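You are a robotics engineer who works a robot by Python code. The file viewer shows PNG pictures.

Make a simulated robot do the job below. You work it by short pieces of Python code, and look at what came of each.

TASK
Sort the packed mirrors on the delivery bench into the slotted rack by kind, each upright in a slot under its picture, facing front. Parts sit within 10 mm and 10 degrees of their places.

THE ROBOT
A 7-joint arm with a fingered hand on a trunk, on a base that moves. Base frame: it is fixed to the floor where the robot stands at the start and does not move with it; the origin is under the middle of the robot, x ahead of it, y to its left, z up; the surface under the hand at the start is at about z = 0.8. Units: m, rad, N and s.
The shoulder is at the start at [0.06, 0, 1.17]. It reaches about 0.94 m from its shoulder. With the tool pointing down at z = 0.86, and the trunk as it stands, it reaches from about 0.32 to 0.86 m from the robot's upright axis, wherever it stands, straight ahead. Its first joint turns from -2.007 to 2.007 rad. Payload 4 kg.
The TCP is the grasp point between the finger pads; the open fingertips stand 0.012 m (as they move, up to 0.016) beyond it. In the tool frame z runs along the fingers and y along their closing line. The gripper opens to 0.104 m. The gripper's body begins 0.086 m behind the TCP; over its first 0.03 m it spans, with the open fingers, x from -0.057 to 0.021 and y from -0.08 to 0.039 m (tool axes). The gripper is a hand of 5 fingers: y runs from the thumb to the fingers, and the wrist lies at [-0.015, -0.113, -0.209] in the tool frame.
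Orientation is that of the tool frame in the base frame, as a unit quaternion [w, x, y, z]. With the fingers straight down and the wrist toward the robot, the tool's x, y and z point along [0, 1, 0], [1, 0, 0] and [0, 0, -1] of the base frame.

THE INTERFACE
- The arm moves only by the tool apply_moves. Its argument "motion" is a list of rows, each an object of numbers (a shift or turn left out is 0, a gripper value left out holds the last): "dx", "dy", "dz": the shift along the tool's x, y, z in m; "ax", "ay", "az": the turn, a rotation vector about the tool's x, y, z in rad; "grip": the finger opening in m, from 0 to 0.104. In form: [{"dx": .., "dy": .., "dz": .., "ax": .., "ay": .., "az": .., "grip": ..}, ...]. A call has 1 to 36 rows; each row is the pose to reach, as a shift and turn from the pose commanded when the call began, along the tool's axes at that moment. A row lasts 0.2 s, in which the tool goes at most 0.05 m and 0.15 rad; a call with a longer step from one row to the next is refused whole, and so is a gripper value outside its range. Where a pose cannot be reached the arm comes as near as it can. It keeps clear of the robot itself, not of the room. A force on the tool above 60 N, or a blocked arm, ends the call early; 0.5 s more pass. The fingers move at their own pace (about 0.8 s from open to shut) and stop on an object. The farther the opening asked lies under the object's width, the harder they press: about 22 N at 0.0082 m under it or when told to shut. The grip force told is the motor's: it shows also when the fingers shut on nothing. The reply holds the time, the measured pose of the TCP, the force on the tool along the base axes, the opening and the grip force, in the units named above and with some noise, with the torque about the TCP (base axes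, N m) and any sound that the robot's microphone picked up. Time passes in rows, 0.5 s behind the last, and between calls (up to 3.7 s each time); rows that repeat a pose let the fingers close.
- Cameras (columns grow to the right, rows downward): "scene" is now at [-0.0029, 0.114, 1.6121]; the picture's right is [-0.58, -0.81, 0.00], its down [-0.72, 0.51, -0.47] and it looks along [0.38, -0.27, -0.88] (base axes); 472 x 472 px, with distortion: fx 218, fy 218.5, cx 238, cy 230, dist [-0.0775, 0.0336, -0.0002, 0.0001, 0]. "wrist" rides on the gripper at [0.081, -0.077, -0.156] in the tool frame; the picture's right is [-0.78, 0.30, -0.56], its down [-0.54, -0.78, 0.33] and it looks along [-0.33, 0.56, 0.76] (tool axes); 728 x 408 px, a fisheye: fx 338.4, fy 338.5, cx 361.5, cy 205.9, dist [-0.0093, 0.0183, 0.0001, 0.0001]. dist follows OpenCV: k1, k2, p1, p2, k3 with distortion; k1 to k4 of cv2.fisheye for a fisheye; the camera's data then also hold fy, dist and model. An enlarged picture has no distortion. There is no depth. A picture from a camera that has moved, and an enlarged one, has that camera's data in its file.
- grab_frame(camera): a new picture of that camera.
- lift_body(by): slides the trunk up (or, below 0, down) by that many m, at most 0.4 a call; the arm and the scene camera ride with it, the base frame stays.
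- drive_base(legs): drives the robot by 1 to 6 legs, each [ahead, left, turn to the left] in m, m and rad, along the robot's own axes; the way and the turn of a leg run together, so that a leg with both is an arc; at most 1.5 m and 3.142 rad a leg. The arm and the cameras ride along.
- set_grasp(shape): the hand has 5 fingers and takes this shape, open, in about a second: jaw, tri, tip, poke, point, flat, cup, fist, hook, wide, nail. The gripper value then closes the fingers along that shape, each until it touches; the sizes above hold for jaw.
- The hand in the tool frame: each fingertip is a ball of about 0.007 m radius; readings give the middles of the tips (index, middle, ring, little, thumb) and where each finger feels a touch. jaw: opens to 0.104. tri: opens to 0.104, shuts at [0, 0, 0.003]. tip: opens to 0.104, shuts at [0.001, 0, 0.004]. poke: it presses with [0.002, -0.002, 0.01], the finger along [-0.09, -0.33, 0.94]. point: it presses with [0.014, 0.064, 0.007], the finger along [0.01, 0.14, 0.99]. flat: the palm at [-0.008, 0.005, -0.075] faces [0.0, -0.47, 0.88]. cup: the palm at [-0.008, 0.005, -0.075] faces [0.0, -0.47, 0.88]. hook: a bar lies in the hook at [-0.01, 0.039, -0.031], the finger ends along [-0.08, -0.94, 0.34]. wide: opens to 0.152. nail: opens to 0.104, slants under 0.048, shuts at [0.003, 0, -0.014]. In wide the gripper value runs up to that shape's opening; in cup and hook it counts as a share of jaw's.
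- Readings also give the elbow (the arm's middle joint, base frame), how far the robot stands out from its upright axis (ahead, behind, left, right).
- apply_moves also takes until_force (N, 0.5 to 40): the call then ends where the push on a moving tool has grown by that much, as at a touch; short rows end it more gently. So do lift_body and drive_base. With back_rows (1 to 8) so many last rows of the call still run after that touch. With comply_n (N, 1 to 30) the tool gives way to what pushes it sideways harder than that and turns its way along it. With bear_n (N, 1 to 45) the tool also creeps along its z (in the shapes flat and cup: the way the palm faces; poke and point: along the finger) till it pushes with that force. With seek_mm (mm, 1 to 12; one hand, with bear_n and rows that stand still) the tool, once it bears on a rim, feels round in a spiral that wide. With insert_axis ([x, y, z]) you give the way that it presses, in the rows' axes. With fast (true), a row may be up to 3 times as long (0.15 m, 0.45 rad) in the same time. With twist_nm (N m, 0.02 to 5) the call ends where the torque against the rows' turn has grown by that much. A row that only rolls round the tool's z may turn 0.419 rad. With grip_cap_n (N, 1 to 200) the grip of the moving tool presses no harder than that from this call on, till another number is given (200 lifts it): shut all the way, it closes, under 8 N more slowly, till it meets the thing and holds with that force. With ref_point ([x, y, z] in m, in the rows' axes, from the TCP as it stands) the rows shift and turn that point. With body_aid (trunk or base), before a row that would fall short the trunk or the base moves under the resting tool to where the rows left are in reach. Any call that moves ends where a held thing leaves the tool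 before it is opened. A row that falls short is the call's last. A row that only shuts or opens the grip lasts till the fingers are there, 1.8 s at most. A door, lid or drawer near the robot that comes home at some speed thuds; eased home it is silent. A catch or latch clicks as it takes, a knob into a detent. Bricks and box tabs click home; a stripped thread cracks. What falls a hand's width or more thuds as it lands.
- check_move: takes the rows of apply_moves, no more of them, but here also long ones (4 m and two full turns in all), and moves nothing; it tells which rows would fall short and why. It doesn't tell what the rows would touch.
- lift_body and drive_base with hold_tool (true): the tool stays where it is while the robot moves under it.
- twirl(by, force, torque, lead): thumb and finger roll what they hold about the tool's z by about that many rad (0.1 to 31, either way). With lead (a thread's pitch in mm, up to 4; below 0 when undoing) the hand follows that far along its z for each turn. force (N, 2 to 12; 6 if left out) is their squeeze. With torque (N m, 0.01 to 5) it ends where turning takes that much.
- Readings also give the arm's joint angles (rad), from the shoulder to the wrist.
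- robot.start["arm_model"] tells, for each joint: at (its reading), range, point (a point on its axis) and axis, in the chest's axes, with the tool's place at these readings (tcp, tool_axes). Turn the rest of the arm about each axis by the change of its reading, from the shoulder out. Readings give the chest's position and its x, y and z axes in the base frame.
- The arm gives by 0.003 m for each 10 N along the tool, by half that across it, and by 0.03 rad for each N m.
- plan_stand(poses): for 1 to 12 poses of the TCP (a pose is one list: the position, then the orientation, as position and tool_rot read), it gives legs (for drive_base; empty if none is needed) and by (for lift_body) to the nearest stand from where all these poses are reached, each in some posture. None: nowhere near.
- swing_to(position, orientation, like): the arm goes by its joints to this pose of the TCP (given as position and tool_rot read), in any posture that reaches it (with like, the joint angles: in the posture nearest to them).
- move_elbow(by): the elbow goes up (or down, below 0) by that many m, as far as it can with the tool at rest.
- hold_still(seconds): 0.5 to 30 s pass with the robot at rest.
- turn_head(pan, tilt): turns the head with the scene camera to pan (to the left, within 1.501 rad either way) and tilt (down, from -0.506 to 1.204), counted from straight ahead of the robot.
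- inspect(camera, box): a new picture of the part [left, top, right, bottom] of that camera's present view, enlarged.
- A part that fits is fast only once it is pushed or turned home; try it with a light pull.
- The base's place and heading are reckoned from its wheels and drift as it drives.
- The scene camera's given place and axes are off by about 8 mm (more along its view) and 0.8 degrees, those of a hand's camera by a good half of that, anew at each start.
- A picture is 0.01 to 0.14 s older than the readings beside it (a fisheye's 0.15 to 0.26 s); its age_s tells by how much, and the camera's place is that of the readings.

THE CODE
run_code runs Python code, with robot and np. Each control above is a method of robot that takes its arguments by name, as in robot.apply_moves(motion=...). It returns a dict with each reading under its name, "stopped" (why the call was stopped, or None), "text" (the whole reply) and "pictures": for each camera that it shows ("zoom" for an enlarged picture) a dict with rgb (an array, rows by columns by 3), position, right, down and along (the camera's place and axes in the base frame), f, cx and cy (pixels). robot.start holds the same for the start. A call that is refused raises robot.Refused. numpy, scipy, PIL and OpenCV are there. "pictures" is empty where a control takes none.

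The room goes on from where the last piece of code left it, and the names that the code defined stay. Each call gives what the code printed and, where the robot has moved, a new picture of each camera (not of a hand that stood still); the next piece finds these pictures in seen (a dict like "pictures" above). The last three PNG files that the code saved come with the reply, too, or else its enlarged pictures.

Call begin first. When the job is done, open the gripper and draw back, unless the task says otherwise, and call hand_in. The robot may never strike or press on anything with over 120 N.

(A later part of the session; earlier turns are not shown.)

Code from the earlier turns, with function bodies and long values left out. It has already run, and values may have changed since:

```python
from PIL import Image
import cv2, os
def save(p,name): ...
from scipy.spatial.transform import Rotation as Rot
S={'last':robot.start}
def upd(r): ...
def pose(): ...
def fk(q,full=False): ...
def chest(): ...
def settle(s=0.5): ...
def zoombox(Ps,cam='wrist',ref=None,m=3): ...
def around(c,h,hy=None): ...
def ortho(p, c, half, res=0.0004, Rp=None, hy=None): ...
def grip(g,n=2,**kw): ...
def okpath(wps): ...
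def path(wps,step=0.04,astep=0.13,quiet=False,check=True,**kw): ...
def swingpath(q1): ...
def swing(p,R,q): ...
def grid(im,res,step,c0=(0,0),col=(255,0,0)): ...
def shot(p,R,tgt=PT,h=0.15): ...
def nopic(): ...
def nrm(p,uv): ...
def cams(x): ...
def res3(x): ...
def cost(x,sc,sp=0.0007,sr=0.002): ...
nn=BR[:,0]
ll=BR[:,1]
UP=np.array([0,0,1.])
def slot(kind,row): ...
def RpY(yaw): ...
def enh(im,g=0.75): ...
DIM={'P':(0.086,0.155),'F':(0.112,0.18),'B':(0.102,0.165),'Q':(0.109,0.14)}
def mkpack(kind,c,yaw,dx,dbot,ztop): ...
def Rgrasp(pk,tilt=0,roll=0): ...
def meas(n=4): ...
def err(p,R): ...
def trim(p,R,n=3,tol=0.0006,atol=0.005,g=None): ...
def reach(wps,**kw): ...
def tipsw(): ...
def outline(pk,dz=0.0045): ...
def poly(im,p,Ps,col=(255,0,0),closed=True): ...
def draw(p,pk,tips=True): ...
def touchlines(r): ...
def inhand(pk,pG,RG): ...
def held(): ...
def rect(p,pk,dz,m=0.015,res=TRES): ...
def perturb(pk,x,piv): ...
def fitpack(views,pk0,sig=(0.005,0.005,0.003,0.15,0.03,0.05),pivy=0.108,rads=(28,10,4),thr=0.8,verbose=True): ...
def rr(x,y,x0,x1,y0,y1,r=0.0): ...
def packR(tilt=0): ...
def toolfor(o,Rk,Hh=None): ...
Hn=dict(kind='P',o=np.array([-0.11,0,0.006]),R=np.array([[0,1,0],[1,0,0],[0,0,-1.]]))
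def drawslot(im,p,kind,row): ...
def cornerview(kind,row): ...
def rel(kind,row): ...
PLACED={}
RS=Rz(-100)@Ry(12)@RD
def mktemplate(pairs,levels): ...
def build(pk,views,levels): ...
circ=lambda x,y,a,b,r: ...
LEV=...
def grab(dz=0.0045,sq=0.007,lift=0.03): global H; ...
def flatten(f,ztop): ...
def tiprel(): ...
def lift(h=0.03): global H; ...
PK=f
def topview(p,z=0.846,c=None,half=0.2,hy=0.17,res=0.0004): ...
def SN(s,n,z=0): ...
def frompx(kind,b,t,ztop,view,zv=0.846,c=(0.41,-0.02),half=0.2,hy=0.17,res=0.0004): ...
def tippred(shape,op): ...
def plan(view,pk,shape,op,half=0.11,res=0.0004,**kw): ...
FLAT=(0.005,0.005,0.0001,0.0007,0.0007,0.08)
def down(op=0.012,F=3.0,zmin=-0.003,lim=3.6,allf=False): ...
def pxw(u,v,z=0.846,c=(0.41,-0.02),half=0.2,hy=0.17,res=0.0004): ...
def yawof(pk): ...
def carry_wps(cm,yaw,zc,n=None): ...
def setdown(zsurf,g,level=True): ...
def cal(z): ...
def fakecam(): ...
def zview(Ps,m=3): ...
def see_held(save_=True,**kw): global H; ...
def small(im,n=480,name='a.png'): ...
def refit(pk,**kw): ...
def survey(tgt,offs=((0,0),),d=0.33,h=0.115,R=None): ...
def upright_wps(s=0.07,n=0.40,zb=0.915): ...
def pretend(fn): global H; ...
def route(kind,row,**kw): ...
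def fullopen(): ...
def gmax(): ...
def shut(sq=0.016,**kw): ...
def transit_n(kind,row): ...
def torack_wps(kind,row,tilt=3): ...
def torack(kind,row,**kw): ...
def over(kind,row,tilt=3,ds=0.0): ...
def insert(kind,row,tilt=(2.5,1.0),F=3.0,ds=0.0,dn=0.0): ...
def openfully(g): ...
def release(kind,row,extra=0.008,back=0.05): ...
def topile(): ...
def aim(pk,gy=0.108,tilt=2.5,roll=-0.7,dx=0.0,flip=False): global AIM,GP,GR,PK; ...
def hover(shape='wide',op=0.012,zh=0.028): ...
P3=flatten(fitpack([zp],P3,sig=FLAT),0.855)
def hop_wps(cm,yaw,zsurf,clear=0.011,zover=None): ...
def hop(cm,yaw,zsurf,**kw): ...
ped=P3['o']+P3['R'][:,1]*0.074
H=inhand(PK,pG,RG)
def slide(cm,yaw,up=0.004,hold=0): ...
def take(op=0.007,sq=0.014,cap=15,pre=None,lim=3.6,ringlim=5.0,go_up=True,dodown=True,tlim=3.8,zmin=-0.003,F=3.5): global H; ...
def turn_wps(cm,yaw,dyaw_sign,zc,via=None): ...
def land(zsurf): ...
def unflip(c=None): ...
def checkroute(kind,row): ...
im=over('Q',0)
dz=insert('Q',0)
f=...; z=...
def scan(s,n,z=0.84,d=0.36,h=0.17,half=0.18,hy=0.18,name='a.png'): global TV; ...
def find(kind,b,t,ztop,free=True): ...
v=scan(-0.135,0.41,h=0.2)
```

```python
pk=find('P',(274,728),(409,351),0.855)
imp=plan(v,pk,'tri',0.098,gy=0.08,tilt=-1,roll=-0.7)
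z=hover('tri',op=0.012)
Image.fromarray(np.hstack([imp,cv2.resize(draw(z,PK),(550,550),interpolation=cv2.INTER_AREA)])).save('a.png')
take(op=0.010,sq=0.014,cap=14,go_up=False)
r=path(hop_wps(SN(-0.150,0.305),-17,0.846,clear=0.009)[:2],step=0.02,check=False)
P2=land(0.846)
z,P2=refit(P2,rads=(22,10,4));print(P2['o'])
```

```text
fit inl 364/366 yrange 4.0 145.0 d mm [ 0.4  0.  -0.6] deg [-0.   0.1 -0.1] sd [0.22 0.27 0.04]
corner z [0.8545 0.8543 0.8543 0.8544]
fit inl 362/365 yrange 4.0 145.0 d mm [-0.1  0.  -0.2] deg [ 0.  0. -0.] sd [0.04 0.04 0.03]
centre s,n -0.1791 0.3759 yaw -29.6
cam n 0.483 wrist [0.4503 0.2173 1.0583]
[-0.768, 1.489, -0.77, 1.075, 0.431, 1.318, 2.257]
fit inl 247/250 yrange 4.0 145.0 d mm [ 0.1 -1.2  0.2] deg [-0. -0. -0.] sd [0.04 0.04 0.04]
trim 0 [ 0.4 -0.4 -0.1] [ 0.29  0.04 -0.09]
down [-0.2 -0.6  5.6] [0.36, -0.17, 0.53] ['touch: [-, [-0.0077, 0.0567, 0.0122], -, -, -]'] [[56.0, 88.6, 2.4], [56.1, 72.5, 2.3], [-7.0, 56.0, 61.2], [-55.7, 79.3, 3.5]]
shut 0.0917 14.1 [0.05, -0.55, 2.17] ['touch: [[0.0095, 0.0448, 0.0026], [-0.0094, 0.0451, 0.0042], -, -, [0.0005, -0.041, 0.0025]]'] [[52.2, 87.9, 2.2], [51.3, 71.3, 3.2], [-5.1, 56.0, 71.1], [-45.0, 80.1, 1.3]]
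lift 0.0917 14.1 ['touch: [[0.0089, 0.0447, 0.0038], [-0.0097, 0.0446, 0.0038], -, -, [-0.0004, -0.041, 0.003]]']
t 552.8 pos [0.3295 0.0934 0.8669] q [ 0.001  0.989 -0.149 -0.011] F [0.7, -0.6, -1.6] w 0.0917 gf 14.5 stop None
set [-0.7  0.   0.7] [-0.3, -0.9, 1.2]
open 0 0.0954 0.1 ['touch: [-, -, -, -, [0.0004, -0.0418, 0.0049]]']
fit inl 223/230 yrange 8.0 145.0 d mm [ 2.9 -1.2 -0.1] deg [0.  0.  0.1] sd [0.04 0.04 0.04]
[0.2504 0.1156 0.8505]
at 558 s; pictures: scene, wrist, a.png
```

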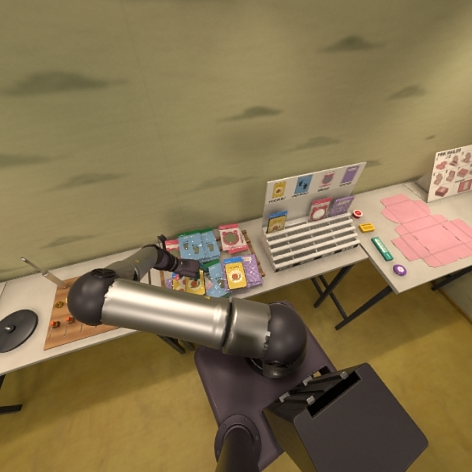

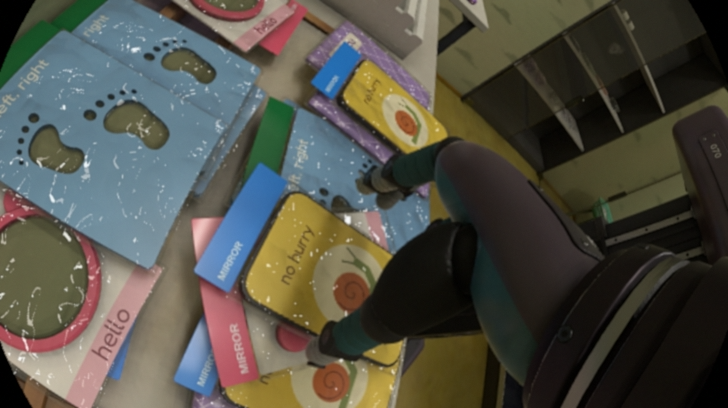

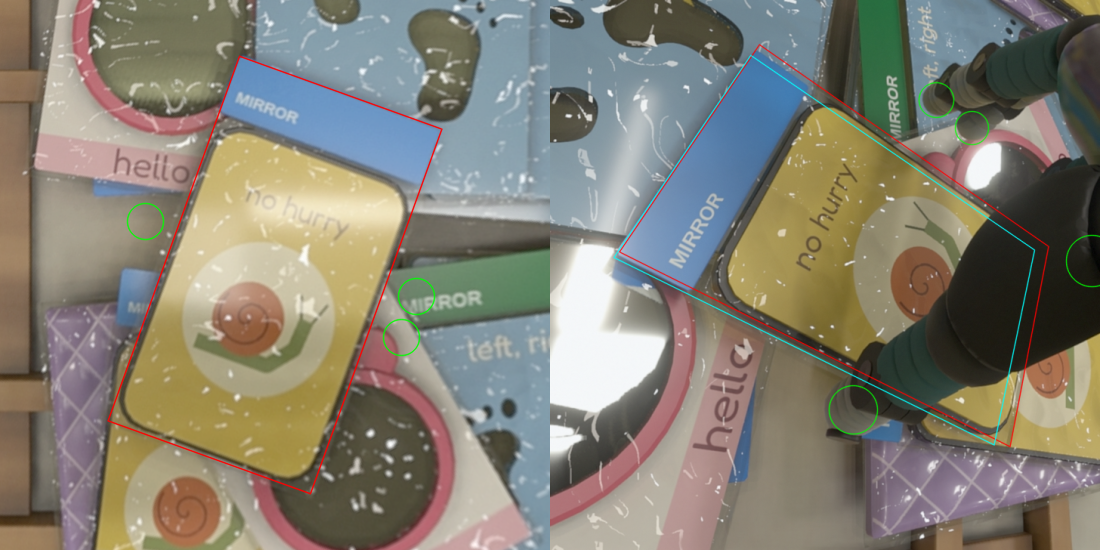

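```python
def ik3(p,R,q3,qi):
    cp,cR=chest();p=cR.T@(np.array(p)-cp);R=cR.T@R;q=np.array(qi,float);q[2]=q3;idx=[0,1,3,4,5,6]
    for it in range(100):
        pp,RR,pts,axs=fk(q,True);e=np.r_[p-pp,0.3*Rot.from_matrix(R@RR.T).as_rotvec()]
        J=np.vstack([np.cross(axs,pp-pts).T,0.3*axs.T])[:,idx]
        dq=np.linalg.solve(J.T@J+1e-5*np.eye(6),J.T@e);q[idx]+=dq*min(1,0.2/(np.abs(dq).max()+1e-9))
        if np.linalg.norm(e)<1e-5: break
    return q,np.linalg.norm(e)
HOME=SN(-0.02,0.38,1.05)
def home(q3=-0.55):
    p0,R0=pose()
    if np.linalg.norm(p0-HOME)>0.02: path([(np.r_[p0[:2],max(p0[2],0.96)],R0),(HOME,RS)],quiet=True)
    qn=np.array(S['last']['joint angles']);q,e=ik3(HOME,RS,q3,[-0.5,0.7,q3,1.75,0,0.85,1.8])
    if np.abs(q-qn).max()>0.25:
        sp=swingpath(q);dev=np.abs(sp[:,:3]-HOME).max()
        if e<1e-3 and dev<0.06: swing(HOME,RS,q)
        else: print('no swing',dev,q,qn)
home()
SV=survey(SN(-0.13,0.49,0.846),offs=((0,0),(-0.05,0.0),(0.0,-0.06),(-0.04,-0.04)),h=0.135,d=0.34)
cq=SN(-0.129,0.493,0.845)
ims=[]
for p in [SV[0],SV[3]]:
    im,_,_=ortho(p,cq,0.068,0.00028,RpY(-10.3),hy=0.103);ims.append(grid(enh(im),0.00028,0.01))
Image.fromarray(np.hstack(ims)).save('a.png');print(im.shape)
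```

```text
t 561.4 pos [ 0.3777 -0.0455  1.0493] q [-0.105  0.991 -0.087  0.006] F [-1.0, 0.5, -0.2] w 0.0972 gf 0.1 stop None
[-0.463, 0.764, -0.564, 1.721, -0.065, 0.833, 1.81]
[-0.616, 0.901, -0.524, 1.609, 0.009, 0.885, 1.977]
(735, 485, 3)
at 569 s; pictures: scene, wrist, a.png
```

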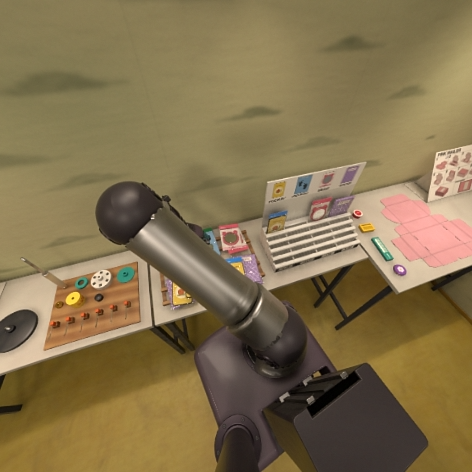

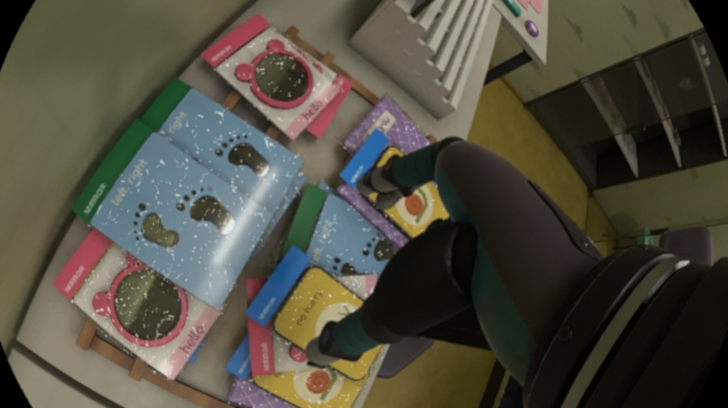

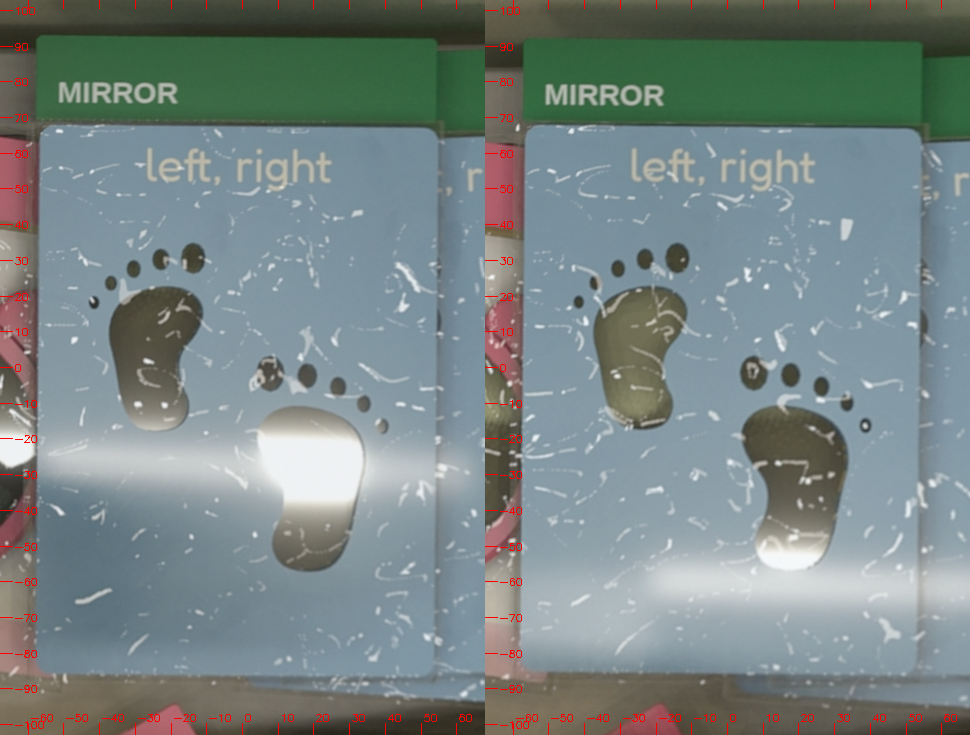

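```python
DIM['F']=(0.113,0.181)
pk=dict(kind='F',o=np.r_[cq[:2],0.8415]+RpY(-10.3)@[-0.0022,-0.0872,0],R=RpY(-10.8))
LEV['F']=[(0.0038,lambda x,y:rr(x,y,-0.052,0.052,0.004,0.153)),(0.0005,lambda x,y:rr(x,y,-0.054,0.054,0.159,0.179))]
imt=build(pk,[SV[3],SV[1],SV[2],SV[0]][::-1],LEV['F'])
aim(pk,gy=0.079,tilt=0.5,roll=-0.5)
z=hover()
Image.fromarray(np.hstack([cv2.resize(enh(imt),(680,500)),cv2.resize(draw(z,PK),(500,500),interpolation=cv2.INTER_AREA)])).save('a.png')
print(okpath(pretend(lambda:hop_wps(ped+P3['R'][:,1]*0.008,P3['yaw'],0.855))))
down(op=0.007,F=4)
```

```text
[730, 41]
fit inl 280/329 yrange 15.0 171.0 d mm [-1.1  0.3 -0.3] deg [-0.  -0.  -0.1] sd [0.04 0.04 0.03]
fit inl 154/189 yrange 30.0 171.0 d mm [ 0.1  0.8 -0.2] deg [-0. -0. -0.] sd [0.04 0.04 0.05]
fit inl 149/179 yrange 38.0 171.0 d mm [-0.3 -0.3 -0.1] deg [-0.  -0.  -0.1] sd [0.04 0.04 0.04]
[499, 41]
[-0.494, 1.484, -0.531, 0.89, -0.033, 1.143, 2.126]
fit inl 180/190 yrange 38.0 171.0 d mm [-1.2 -0.6  0.1] deg [-0.  -0.  -0.1] sd [0.04 0.04 0.04]
(True, 'every row is in reach')
trim 1 [-0.5 -0.6 -0.2] [ 0.14 -0.01 -0.11]
down [ 0.8 -1.2  0.9] [-0.31, 0.1, 0.76] ['touch: [-, [-0.0114, 0.0702, 0.0068], -, -, -]'] [[67.7, 85.9, 3.8], [67.4, 68.5, 2.5], [68.3, 52.5, 4.5], [-66.6, 80.5, 3.0]]
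at 580 s; pictures: scene, wrist, a.png
```

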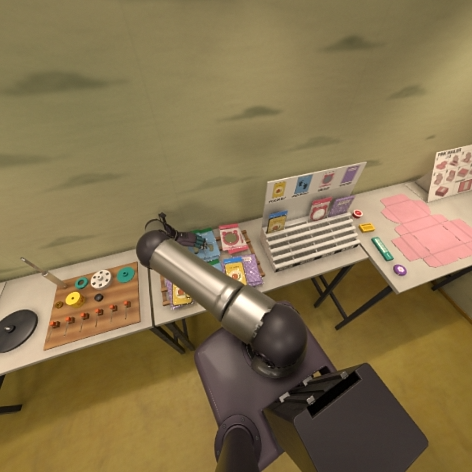

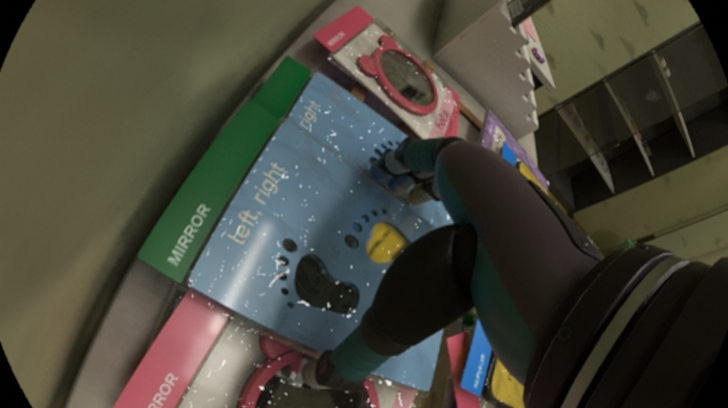

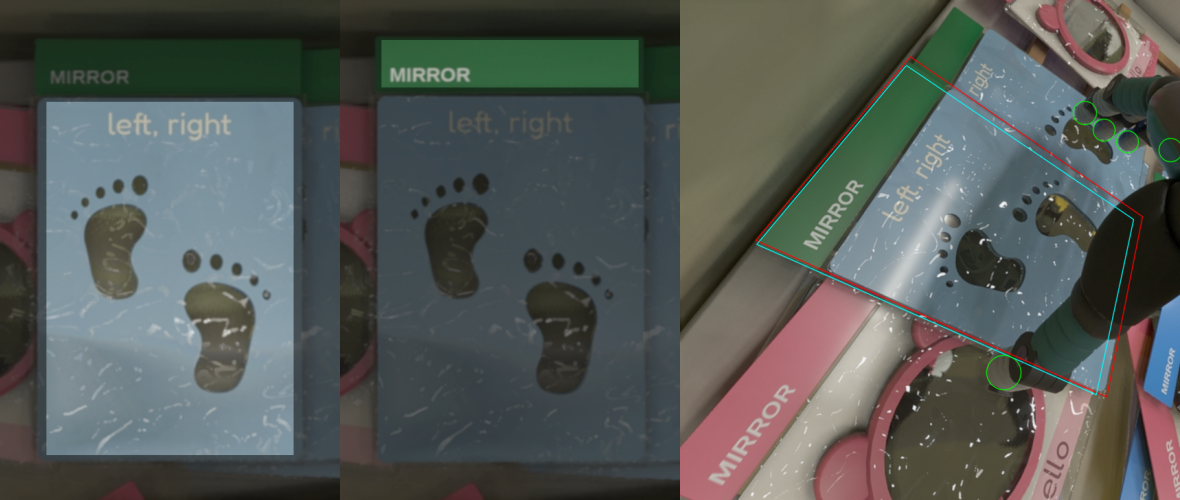

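```python
def press(F=2.5):
    for i in range(3):
        r=S['last']
        if r.get('mean force',r['contact_force'])[2]>F-0.4: break
        upd(robot.apply_moves(motion=[{'dz':0.001}]*2));settle()
    print('press',S['last']['mean force'],tiprel())
press()
take(op=0.007,sq=0.013,cap=10,go_up=False,dodown=False,tlim=4.2,ringlim=5.8)
pk=hop(ped+P3['R'][:,1]*0.008,P3['yaw'],0.855)
z,pk=refit(pk,rads=(22,10,4));small(draw(z,pk));print((pk['o']+pk['R'][:,1]*0.0905-ped)@P3['R'],pk['yaw'])
```

```text
press [0.29, 0.18, 2.51] [[66.8, 84.8, 4.6], [66.8, 67.1, 2.8], [67.6, 51.4, 5.4], [-67.4, 78.9, 2.7]]
shut 0.1133 9.8 [-0.03, 0.22, 4.89] ['touch: [[0.0062, 0.0583, -0.0016], [-0.0107, 0.0647, 0.0071], [-0.0271, 0.0579, -0.0013], -, [0.0, -0.0558, -0.0008]]'] [[62.3, 84.4, 3.7], [62.4, 67.2, 3.4], [61.5, 51.7, 5.2], [-62.0, 79.2, 2.2]]
lift 0.112 10.3 ['touch: [[0.0058, 0.0577, -0.0004], [-0.0111, 0.0583, 0.001], [-0.0272, 0.0576, -0.0009], -, [0.0004, -0.0549, -0.0016]]']
hop None 9.7 ['touch: [[0.0051, 0.057, 0.0007], [-0.0111, 0.0573, 0.0009], [-0.0278, 0.0575, 0.0], -, [-0.0004, -0.0553, -0.0017]]']
set [-0.4 -0.8  0.1] [-0.1, -1.3, 0.2]
open 0 0.1236 0.1 []
fit inl 207/217 yrange 38.0 171.0 d mm [ 0.1 -0.1  0.2] deg [-0.  -0.  -0.3] sd [0.04 0.04 0.04]
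[0.0008 0.0078 0.009 ] -17.41304518656741
at 593 s; pictures: scene, wrist, a.png
```

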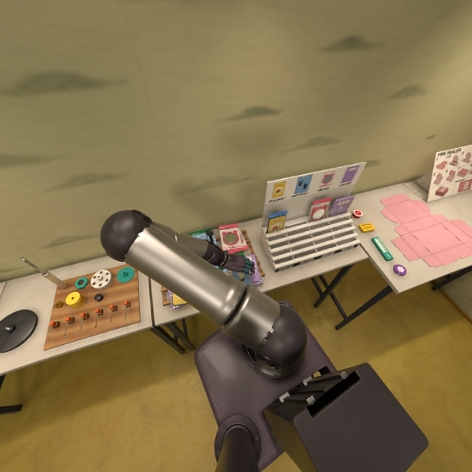

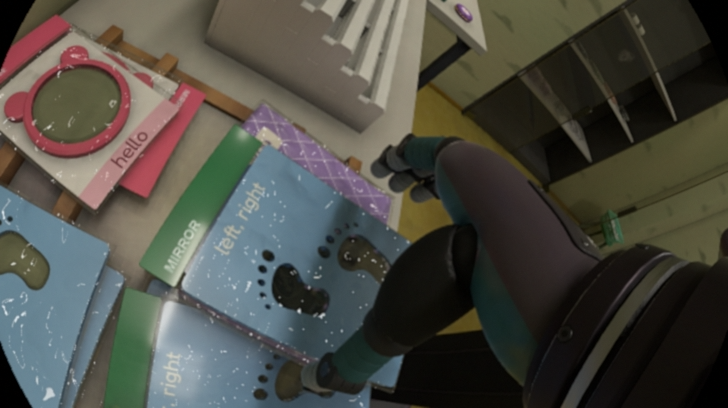

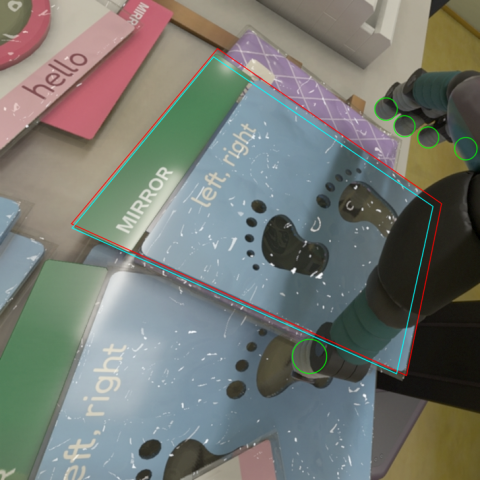

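```python
def duo(a,b): Image.fromarray(np.hstack([cv2.resize(a,(480,480),interpolation=cv2.INTER_AREA),cv2.resize(b,(480,480),interpolation=cv2.INTER_AREA)])).save('a.png')
aim(pk,gy=0.096,tilt=3.5,roll=-0.5)
assert checkroute('F',0)
take(op=0.008,cap=15,zmin=-0.001,lim=4.5)
z,f=torack('F',0,pivy=0.096);a=draw(z,f)
duo(a,over('F',0,tilt=5.5))
```

```text
every row is in reach
trim 1 [-0.4  1.5 -0.2] [-0.01 -0.18 -0.27]
down [ 0.   1.9 -0.3] [-0.14, -0.47, -0.17] [] [[64.7, 101.5, 3.0], [66.3, 84.2, 1.1], [66.5, 67.2, 3.8], [-69.4, 95.3, 2.6]]
shut 0.1137 14.5 [0.1, -0.27, 1.28] ['touch: [[0.006, 0.0583, -0.002], [-0.0107, 0.0587, 0.0014], [-0.028, 0.0574, -0.0035], -, [0.0007, -0.0554, -0.0021]]'] [[61.2, 100.9, 0.8], [60.9, 84.7, -0.2], [62.4, 68.0, -0.4], [-62.2, 95.9, -0.5]]
lift 0.1129 14.8 ['touch: [[0.0058, 0.0563, -0.0004], [-0.011, 0.0582, 0.001], [-0.0273, 0.0586, -0.0029], -, [-0.0008, -0.0549, -0.002]]']
t 607.4 pos [ 0.3895 -0.1779  1.0536] q [ 0.065  0.662 -0.059  0.745] F [-0.6, -0.2, -0.7] w 0.1104 gf 15.3 stop None
[-0.93, 1.847, -0.895, 1.993, 1.388, -0.71, 2.321] 15.3 ['touch: [[0.006, 0.056, 0.0009], [-0.0113, 0.0554, 0.002], [-0.0281, 0.0572, -0.0022], -, [-0.0013, -0.0565, -0.0019]]']
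t 611.6 pos [ 0.2982 -0.4361  1.0365] q [ 0.065  0.661 -0.064  0.745] F [-0.4, 0.2, 0.4] w 0.0999 gf 10.1 stop None
[0.033, 1.868, -0.967, 1.791, 0.733, -1.29, 2.686] [0.2539, -0.0084, 1.1615] ['touch: [[0.0063, 0.0569, 0.0016], [-0.011, 0.0573, 0.002], [-0.0276, 0.0569, -0.0024], -, [0.0001, -0.0562, -0.0009]]']
fit inl 217/218 yrange 73.0 171.0 d mm [-0.4 -1.1 -3.4] deg [-3.4 -0.4 -0.4] sd [0.15 0.17 0.05]
H [-96.2   0.7  -8.3] sag -7.2 tips over mid [3.7 0.7 1.1 4.1]
stopped in row 3: the held thing left the tool; the commanded pose is now the measured one
trim 1 [-1.3 -0.6 -0.8] [0.37 0.09 0.47]
bottom s,n,z mm [-0.1  0.9 42.8]  tilt,yaw,roll [ 5.7 -0.5  0.4]
at 616 s; pictures: scene, wrist, a.png
```

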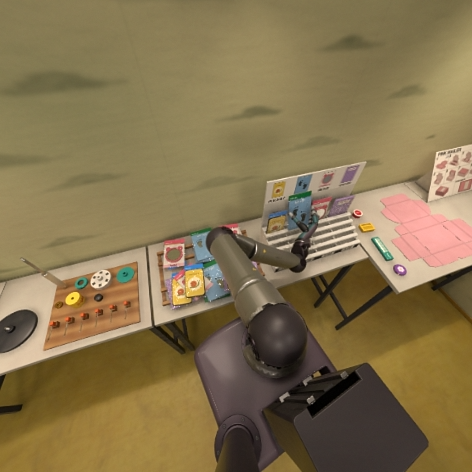

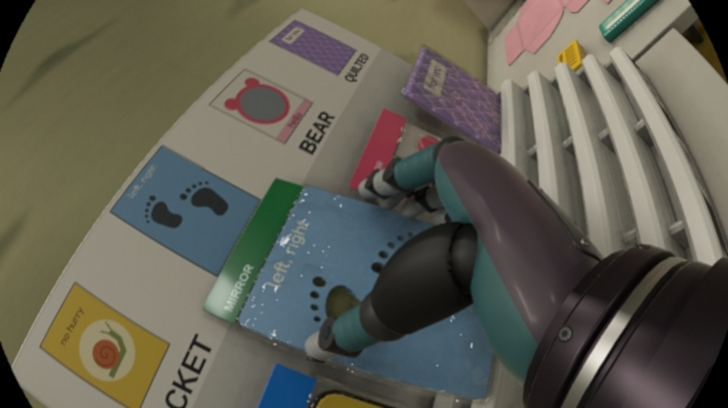

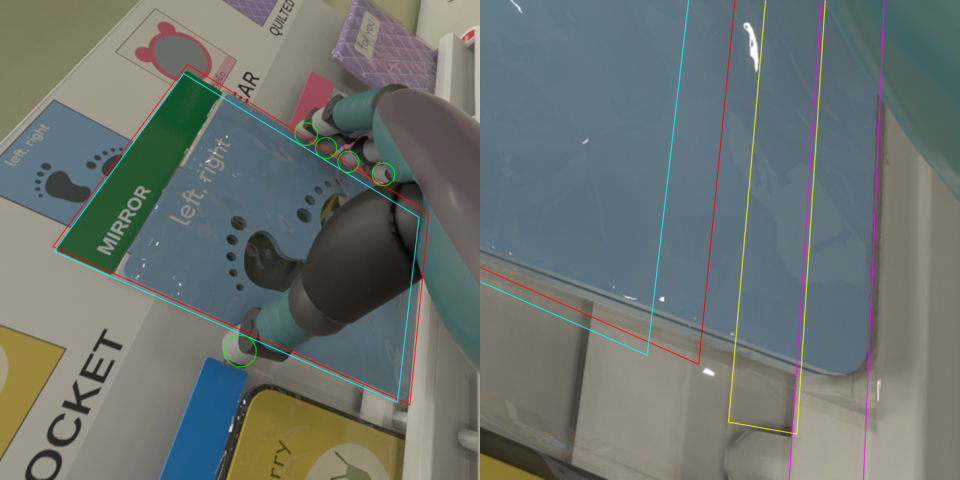

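```python
r=S['last'];print(r['text'])
z=zview(np.vstack([outline(held()),tipsw()[[0,4]]]),m=22)
g0=dict(kind='F',o=slot('F',0)-nn*0.014+UP*0.0345,R=packR(-13))
f=fitpack([z],g0,sig=(0.01,0.01,0.01,0.2,0.05,0.05),rads=(34,14,4))
d=f['o']-slot('F',0);print('bottom s,n,z',np.array([-d@ll,d@nn,d[2]])*1000,np.degrees(Rot.from_matrix(packR(0).T@f['R']).as_rotvec()))
print('top n',(outline(f,0)[2:]-slot('F',0))@nn,'tips in pack frame',((tipsw()-f['o'])@f['R']*1000).round(1))
Image.fromarray(draw(z,f)).save('a.png')
zs=zoombox(around(slot('F',0)+UP*0.1,0.12),'scene');save(zs,'b.png')
```

```text
t: 616.2
position: [0.3205, -0.4408, 1.0241]
tool_rot: [0.074, 0.621, -0.053, 0.778]
contact_force: [-0.6, -0.5, -0.2]
mean force: [-0.73, -0.4, 0.19]
ft_torque: [-0.01, 0.0, 0.0]
width: 0.0978
grip_force: 0.1
shape: wide
fingertips: [[0.006, 0.0539, 0.004], [-0.0108, 0.0564, 0.0041], [-0.0274, 0.0576, -0.0004], [-0.0434, 0.0543, -0.0172], [0.0008, -0.0571, 0.0034]]
joint angles: [0.07, 1.894, -0.923, 1.637, 0.862, -1.304, 2.588]
elbow: [0.2485, -0.0215, 1.1568]
joints allow a turn about the tool's z of: [1.222, -0.349]
trunk travel left (down, up): [-0.845, 0.145]
robot x, y, heading: [-0.1415, 0.0007, -0.0]
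stands out: [0.483, 0.276, 0.276, 0.514]
chest position: [-0.1377, -0.0003, 1.2658]
chest axes: [[1.0, 0.0023, -0.0015], [-0.0023, 1.0, 0.0002], [0.0015, -0.0002, 1.0]]
head pan, tilt: [-0.501, 0.901]
stopped in row 3: the held thing left the tool; the commanded pose is now the measured one
fit inl 138/140 yrange 77.0 171.0 d mm [ 1.  -1.1 -1.8] deg [-5.2  0.9  0.2] sd [0.2  0.23 0.08]
bottom s,n,z [  1.3809 -21.9742  35.7128] [-18.2137   0.9643   0.0655]
top n [0.0355 0.0336] tips in pack frame [[ 50.6 107.8  24.2]
 [ 53.4  93.5  15.5]
 [ 54.8  77.   10.9]
 [ 51.3  54.6  16.9]
 [-60.3 102.9  18.7]]
at 616 s; pictures: a.png, b.png
```

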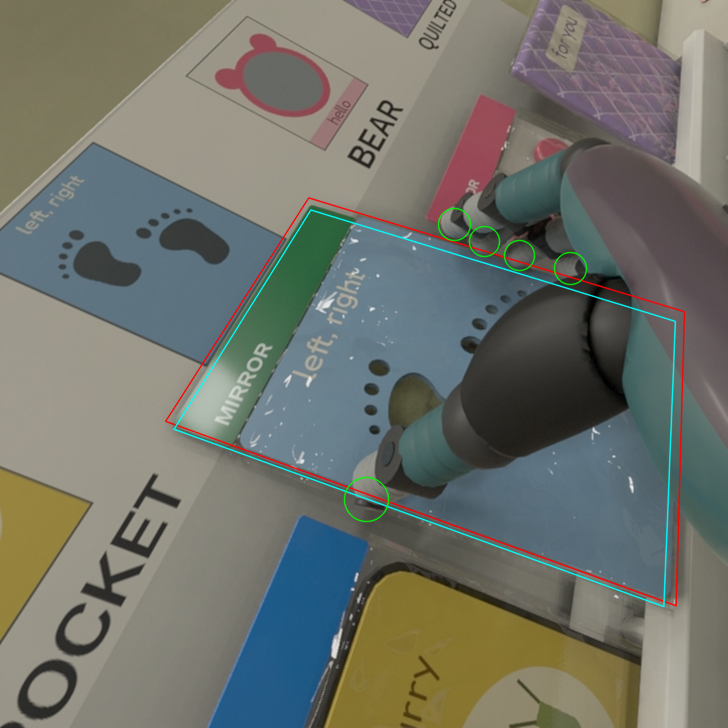

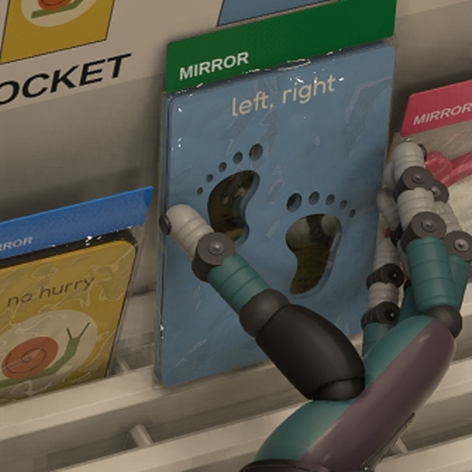

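```python
FL=f
p0,R0=pose()
r=path([(p0+f['R'][:,2]*0.012,R0),(p0+f['R'][:,2]*0.05,R0)],step=0.006,check=False,until_force=3.0)
upd(robot.set_grasp(shape='tri'));grip(0.05)
Rn=packR(-20)@Hn['R'].T
pA=slot('F',0)-ll*0.001-nn*0.045+UP*(0.0345+0.045)
print(okpath([(pA,Rn),(pA+nn*0.04-UP*0.004,Rn)]))
reach([(pA-nn*0.01+UP*0.02,Rn),(pA,Rn)],step=0.015,until_force=3.0)
z=zview(outline(FL),m=15);f=fitpack([z],FL,sig=(0.005,0.005,0.005,0.05,0.03,0.03),rads=(20,8,4))
def relto(f,kind,row):
    d=f['o']-slot(kind,row);print('bottom s,n,z',(np.array([-d@ll,d@nn,d[2]])*1000).round(1),np.degrees(Rot.from_matrix(packR(0).T@f['R']).as_rotvec()).round(1))
relto(f,'F',0);print(((tipsw()-f['o'])@f['R']*1000).round(1));small(draw(z,f))
```

```text
t 618.7 pos [ 0.2726 -0.4343  1.0404] q [ 0.074  0.621 -0.053  0.778] F [0.6, 0.0, 0.1] w 0.0977 gf 0.0 stop None
(True, 'every row is in reach')
trim 2 [ 0.5 -0.5  0.2] [-0.18  0.08 -0.13]
fit inl 268/284 yrange 30.0 171.0 d mm [ 0.5 -0.3  0.8] deg [ 0.3 -0.1 -0.1] sd [0.12 0.16 0.04]
bottom s,n,z [  1.8 -22.2  35.5] [-17.9   0.9   0. ]
[[ 30.1  43.4  32.3]
 [ 30.   25.3  32.3]
 [ -9.6  12.1  91. ]
 [-11.1   0.9  98.9]
 [-33.4  34.7  31.7]]
at 628 s; pictures: scene, wrist, a.png
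```

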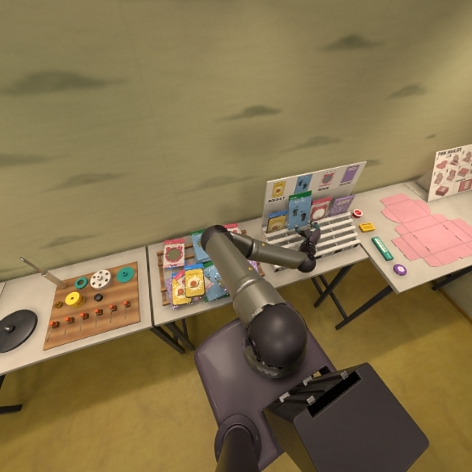

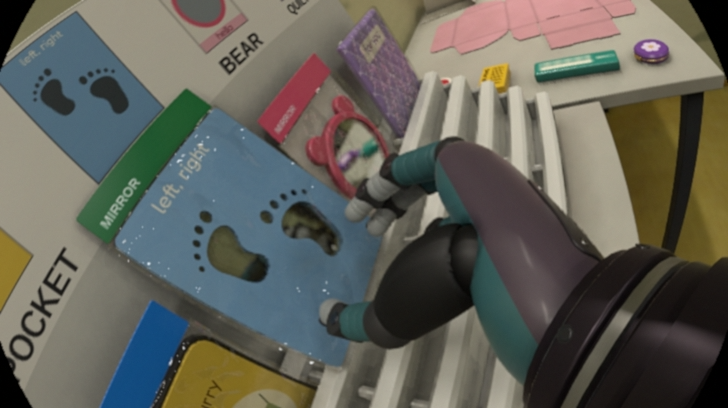

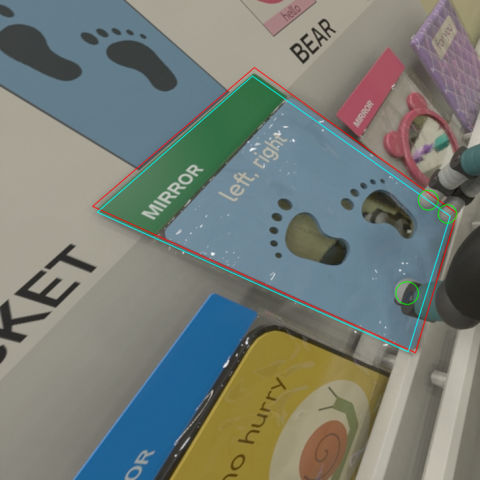

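```python
p0,R0=pose()
r=path([(p0+nn*0.017-UP*0.004,R0)],step=0.005,check=False,until_force=4.0,quiet=True)
if not r['stopped']:
    r=path([(p0+nn*0.039-UP*0.006,R0)],step=0.002,check=False,until_force=4.0)
r=settle(1.0);print(r['mean force'],touchlines(r),(pose()[0]-p0)@nn)
g0=dict(kind='F',o=slot('F',0)+UP*0.012,R=packR(-9))
z=zview(np.vstack([outline(FL),outline(g0)]),m=10);small(draw(z,g0),600)
```

```text
t 631.9 pos [ 0.3207 -0.4435  0.9593] q [ 0.049  0.816 -0.071  0.572] F [-1.5, 1.0, -0.7] w 0.0496 gf 0.2 stop stopped in row 11: the force on the tool changed by as much as was asked; the commanded pose now lies on the row's line, as far along as the tool got
[-1.25, 0.45, -0.1] ['touch: [[0.0134, 0.0352, 0.0118], -, -, -, -]'] 0.0324145572374838
at 633 s; pictures: scene, wrist, a.png
```

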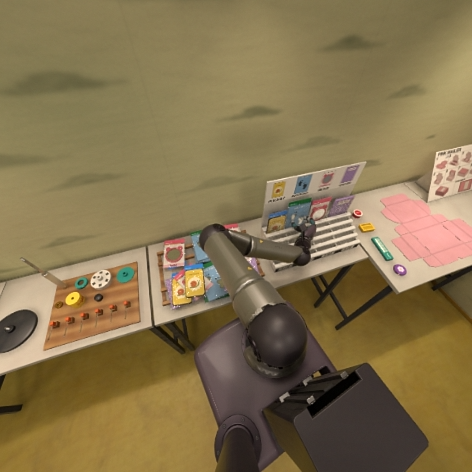

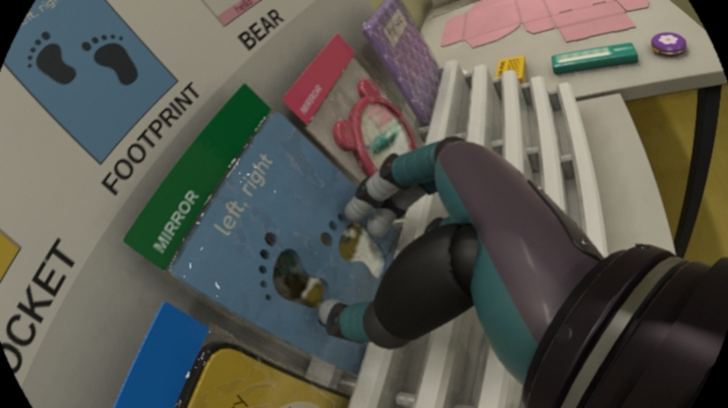

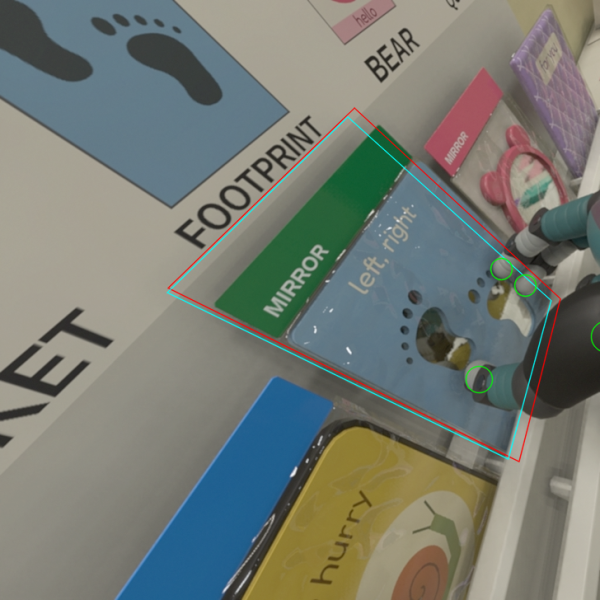

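```python
p0,R0=pose()
r=path([(p0-nn*0.012,R0),(p0-nn*0.05+UP*0.05,R0)],step=0.01,check=False);settle(1.0)
g0=dict(kind='F',o=slot('F',0),R=packR(-6))
z=zview(outline(g0),m=12);f=fitpack([z],g0,sig=(0.004,0.005,0.006,0.06,0.03,0.03),rads=(30,10,4));relto(f,'F',0);PLACED['F',0]=f;small(draw(z,f,False))
```

```text
t 635.3 pos [ 0.2714 -0.4351  1.009 ] q [ 0.048  0.816 -0.071  0.572] F [-0.5, 0.4, -0.7] w 0.0497 gf 0.0 stop None
fit inl 237/242 yrange 42.0 171.0 d mm [-0.2  1.2  1.7] deg [-0.7  0.  -0.1] sd [0.13 0.12 0.04]
bottom s,n,z [-0.5 -2.9  1.5] [-6.7  0.  -0.1]
at 636 s; pictures: scene, wrist, a.png
```

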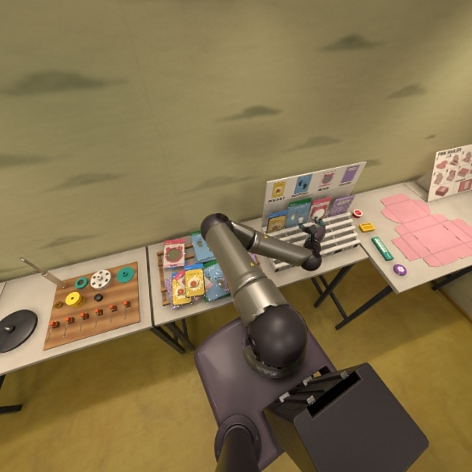

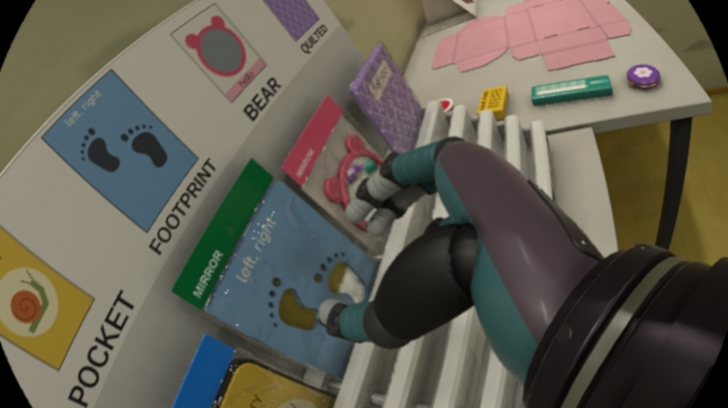

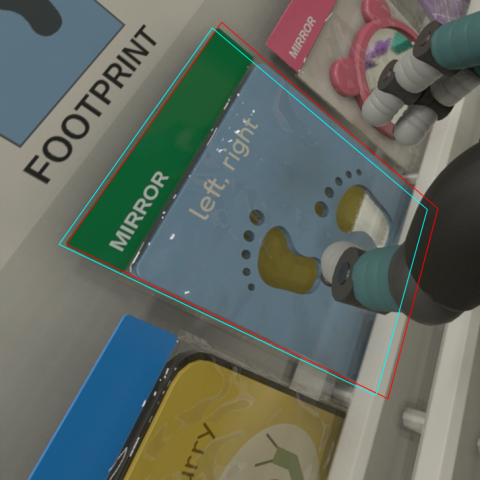

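```python
topile();home()
aim(P2,gy=0.088,tilt=-1,roll=-0.7)
z=hover('tri',op=0.012);small(draw(z,PK));checkroute('P',1)
```

```text
[-0.375, 0.686, -0.386, 1.742, -0.246, 0.869, 1.979]
[-0.67, 1.206, -0.33, 1.513, -0.168, 0.935, 2.471]
fit inl 210/221 yrange 4.0 145.0 d mm [-0.5 -0.3 -0.2] deg [ 0.  0. -0.] sd [0.04 0.04 0.04]
every row is in reach
at 643 s; pictures: scene, wrist, a.png
```

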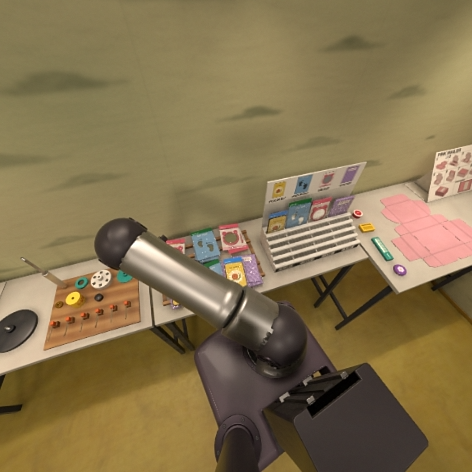

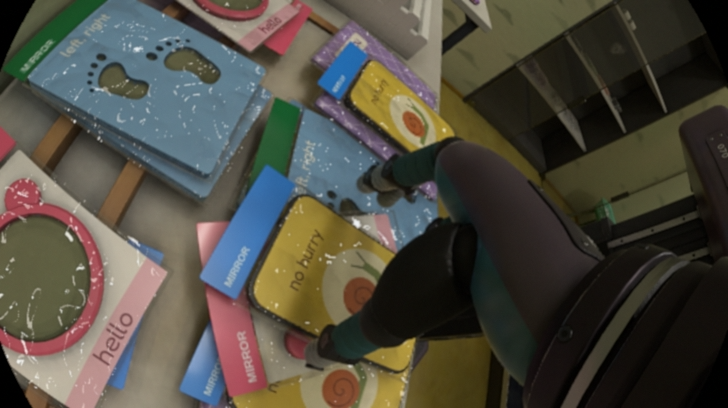

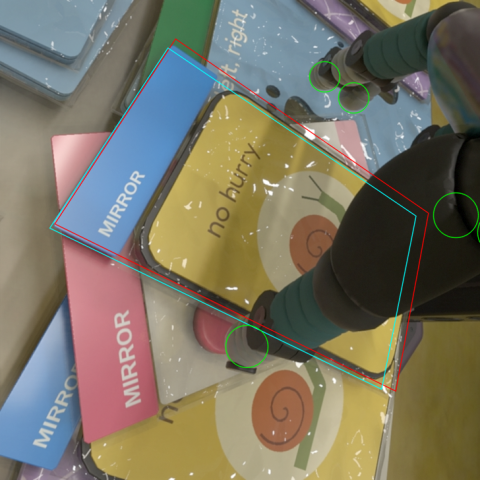

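```python
def over(kind,row,tilt=3,ds=0.0,dn=-0.0012,pic=True):
    p,R=toolfor(slot(kind,row)+UP*0.042-ll*ds+nn*dn,packR(tilt))
    r=path([(p-nn*0.010+UP*0.008,R),(p-nn*0.002+UP*0.003,R)],step=0.008,check=False,quiet=True,until_force=3.0)
    if r['stopped']: raise RuntimeError('touch on approach')
    settle();trim(p,R,n=1,tol=0.0009,atol=0.007)
    if S['last']['stopped'] or S['last']['grip_force']<2: raise RuntimeError('lost')
    print(rel(kind,row))
    if not pic: return None
    hp=held();c=hp['o']-hp['R'][:,0]*(DIM[kind][0]/2-0.012)
    z=zview(np.array([c+a for a in np.vstack([np.eye(3),-np.eye(3)])*0.032]))
    hp=dict(kind=H['kind'],o=z['tp']+z['tR']@H['o'],R=z['tR']@H['R'])
    im=draw(z,hp,False);drawslot(im,z,kind,row);return im
take(op=0.010,sq=0.014,cap=10)
z,f=see_held(save_=False,rads=(20,8,4),pivy=0.088)
z,f=torack('P',1,pivy=0.088);a=draw(z,f)
duo(a,over('P',1,tilt=3))
```

```text
trim 1 [-0.3 -0.8 -0.7] [ 0.02 -0.06  0.03]
down [ 2.3 -0.5  4.2] [0.34, 0.77, 2.48] ['touch: [-, [-0.0115, 0.0566, 0.0125], -, -, -]'] [[55.6, 99.0, 1.4], [55.4, 81.5, 0.4], [-8.1, 66.8, 59.1], [-55.6, 90.3, 1.9]]
shut 0.0851 9.8 [0.14, 0.14, 3.21] ['touch: [[0.0089, 0.0435, 0.0044], [-0.0083, 0.0456, 0.0058], -, -, [0.0016, -0.0467, 0.0053]]'] [[48.3, 97.9, 0.3], [49.4, 82.1, 1.9], [-7.4, 65.6, 68.2], [-47.4, 89.0, 1.3]]
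lift 0.0851 9.7 ['touch: [[0.0089, 0.0437, 0.0028], [-0.0082, 0.0425, 0.0035], -, -, [-0.0003, -0.0418, 0.0023]]']
t 657.8 pos [ 0.3835 -0.1781  1.0517] q [ 0.065  0.69  -0.063  0.718] F [0.1, -0.2, -0.5] w 0.0849 gf 10.3 stop None
[-0.946, 1.834, -0.897, 2.03, 1.304, -0.663, 2.349] 10.3 ['touch: [[0.0085, 0.044, 0.0042], [-0.0076, 0.0441, 0.004], -, -, [-0.0007, -0.0419, 0.0033]]']
fit inl 184/205 yrange 12.0 145.0 d mm [ 1.7 -1.2 -0.1] deg [-0.4  0.4 -0.1] sd [0.23 0.21 0.08]
H [-90.6   1.1   6.2] sag 0.5 tips over mid [ 1.4  2.2 70.2  0.3]
t 660.8 pos [ 0.2798 -0.3212  1.0146] q [ 0.069  0.687 -0.064  0.721] F [0.0, 0.4, -1.2] w 0.0859 gf 10.0 stop None
[-0.389, 1.965, -0.806, 2.023, 0.984, -1.183, 2.697] [0.2171, 0.1246, 1.1306] ['touch: [[0.009, 0.0439, 0.0038], [-0.0089, 0.044, 0.0042], -, -, [0.0005, -0.0419, 0.0038]]']
fit inl 175/213 yrange 16.0 145.0 d mm [-0.1  0.1 -0.2] deg [1.8 0.6 0.1] sd [0.21 0.19 0.08]
H [-90.5   1.1   9.1] sag 2.2 tips over mid [ 1.1  1.6 71.1 -0. ]
trim 0 [ 1.3  0.4 -1.4] [ 0.13  0.06 -0.2 ]
bottom s,n,z mm [ 0.7 -2.3 43.4]  tilt,yaw,roll [3.1 0.2 0.1]
at 664 s; pictures: scene, wrist, a.png
```

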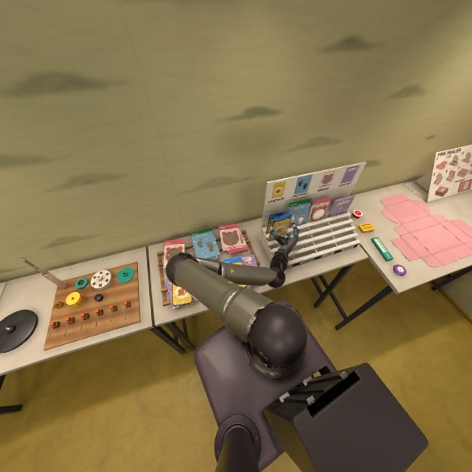

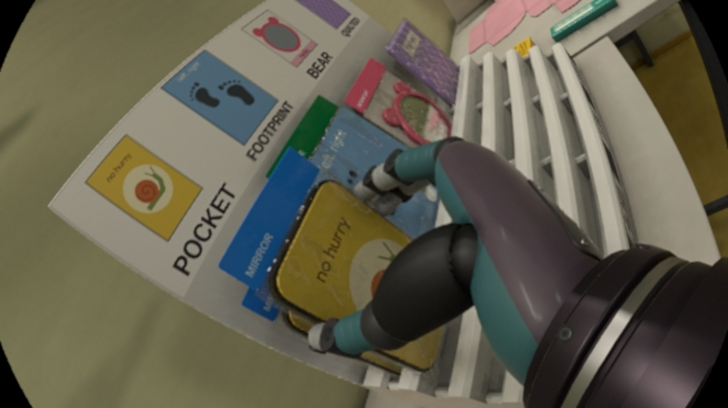

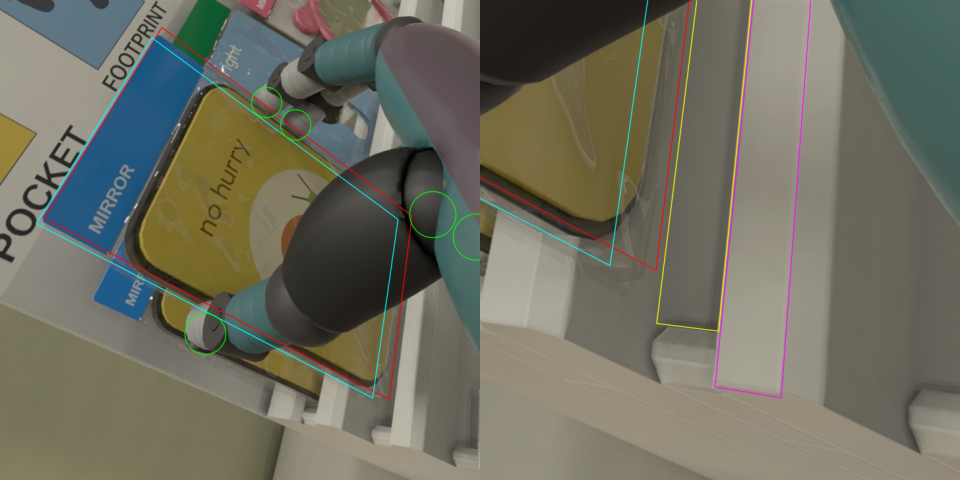

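```python
dz=insert('P',1,dn=-0.001)
if dz<0.005: z,f=release('P',1)
else: nopic()
```

```text
insert True bottom s,n,z mm [-0.5 -0.1  0.5]  tilt,yaw,roll [ 1.4  0.3 -0. ] [0.16, -0.01, 0.36] 9.8 ['touch: [[0.0086, 0.044, 0.0042], [-0.0081, 0.0435, 0.0034], -, -, [0.0002, -0.0418, 0.0023]]']
open 0 0.094 0.1 []
Traceback (most recent call last):
  File "code101", line 3, in <module>
    if dz<0.005: z,f=release('P',1)
                     ~~~~~~~^^^^^^^
  File "code79", line 18, in release
    f=fitpack([z],pk,sig=(0.003,0.003,0.006,0.06,0.03,0.03),rads=(40,12,4))
  File "code41", line 52, in fitpack
    a,b=np.unravel_index(np.argmax(s_-0.04*(g_[:,None]**2+g_[None]**2)),s_.shape)
                                   ~~^~~~~~~~~~~~~~~~~~~~~~~~~~~~~~~~~
ValueError: operands could not be broadcast together with shapes (81,80) (81,81)
at 673 s; pictures: scene, wrist, 909_zoom.png
```

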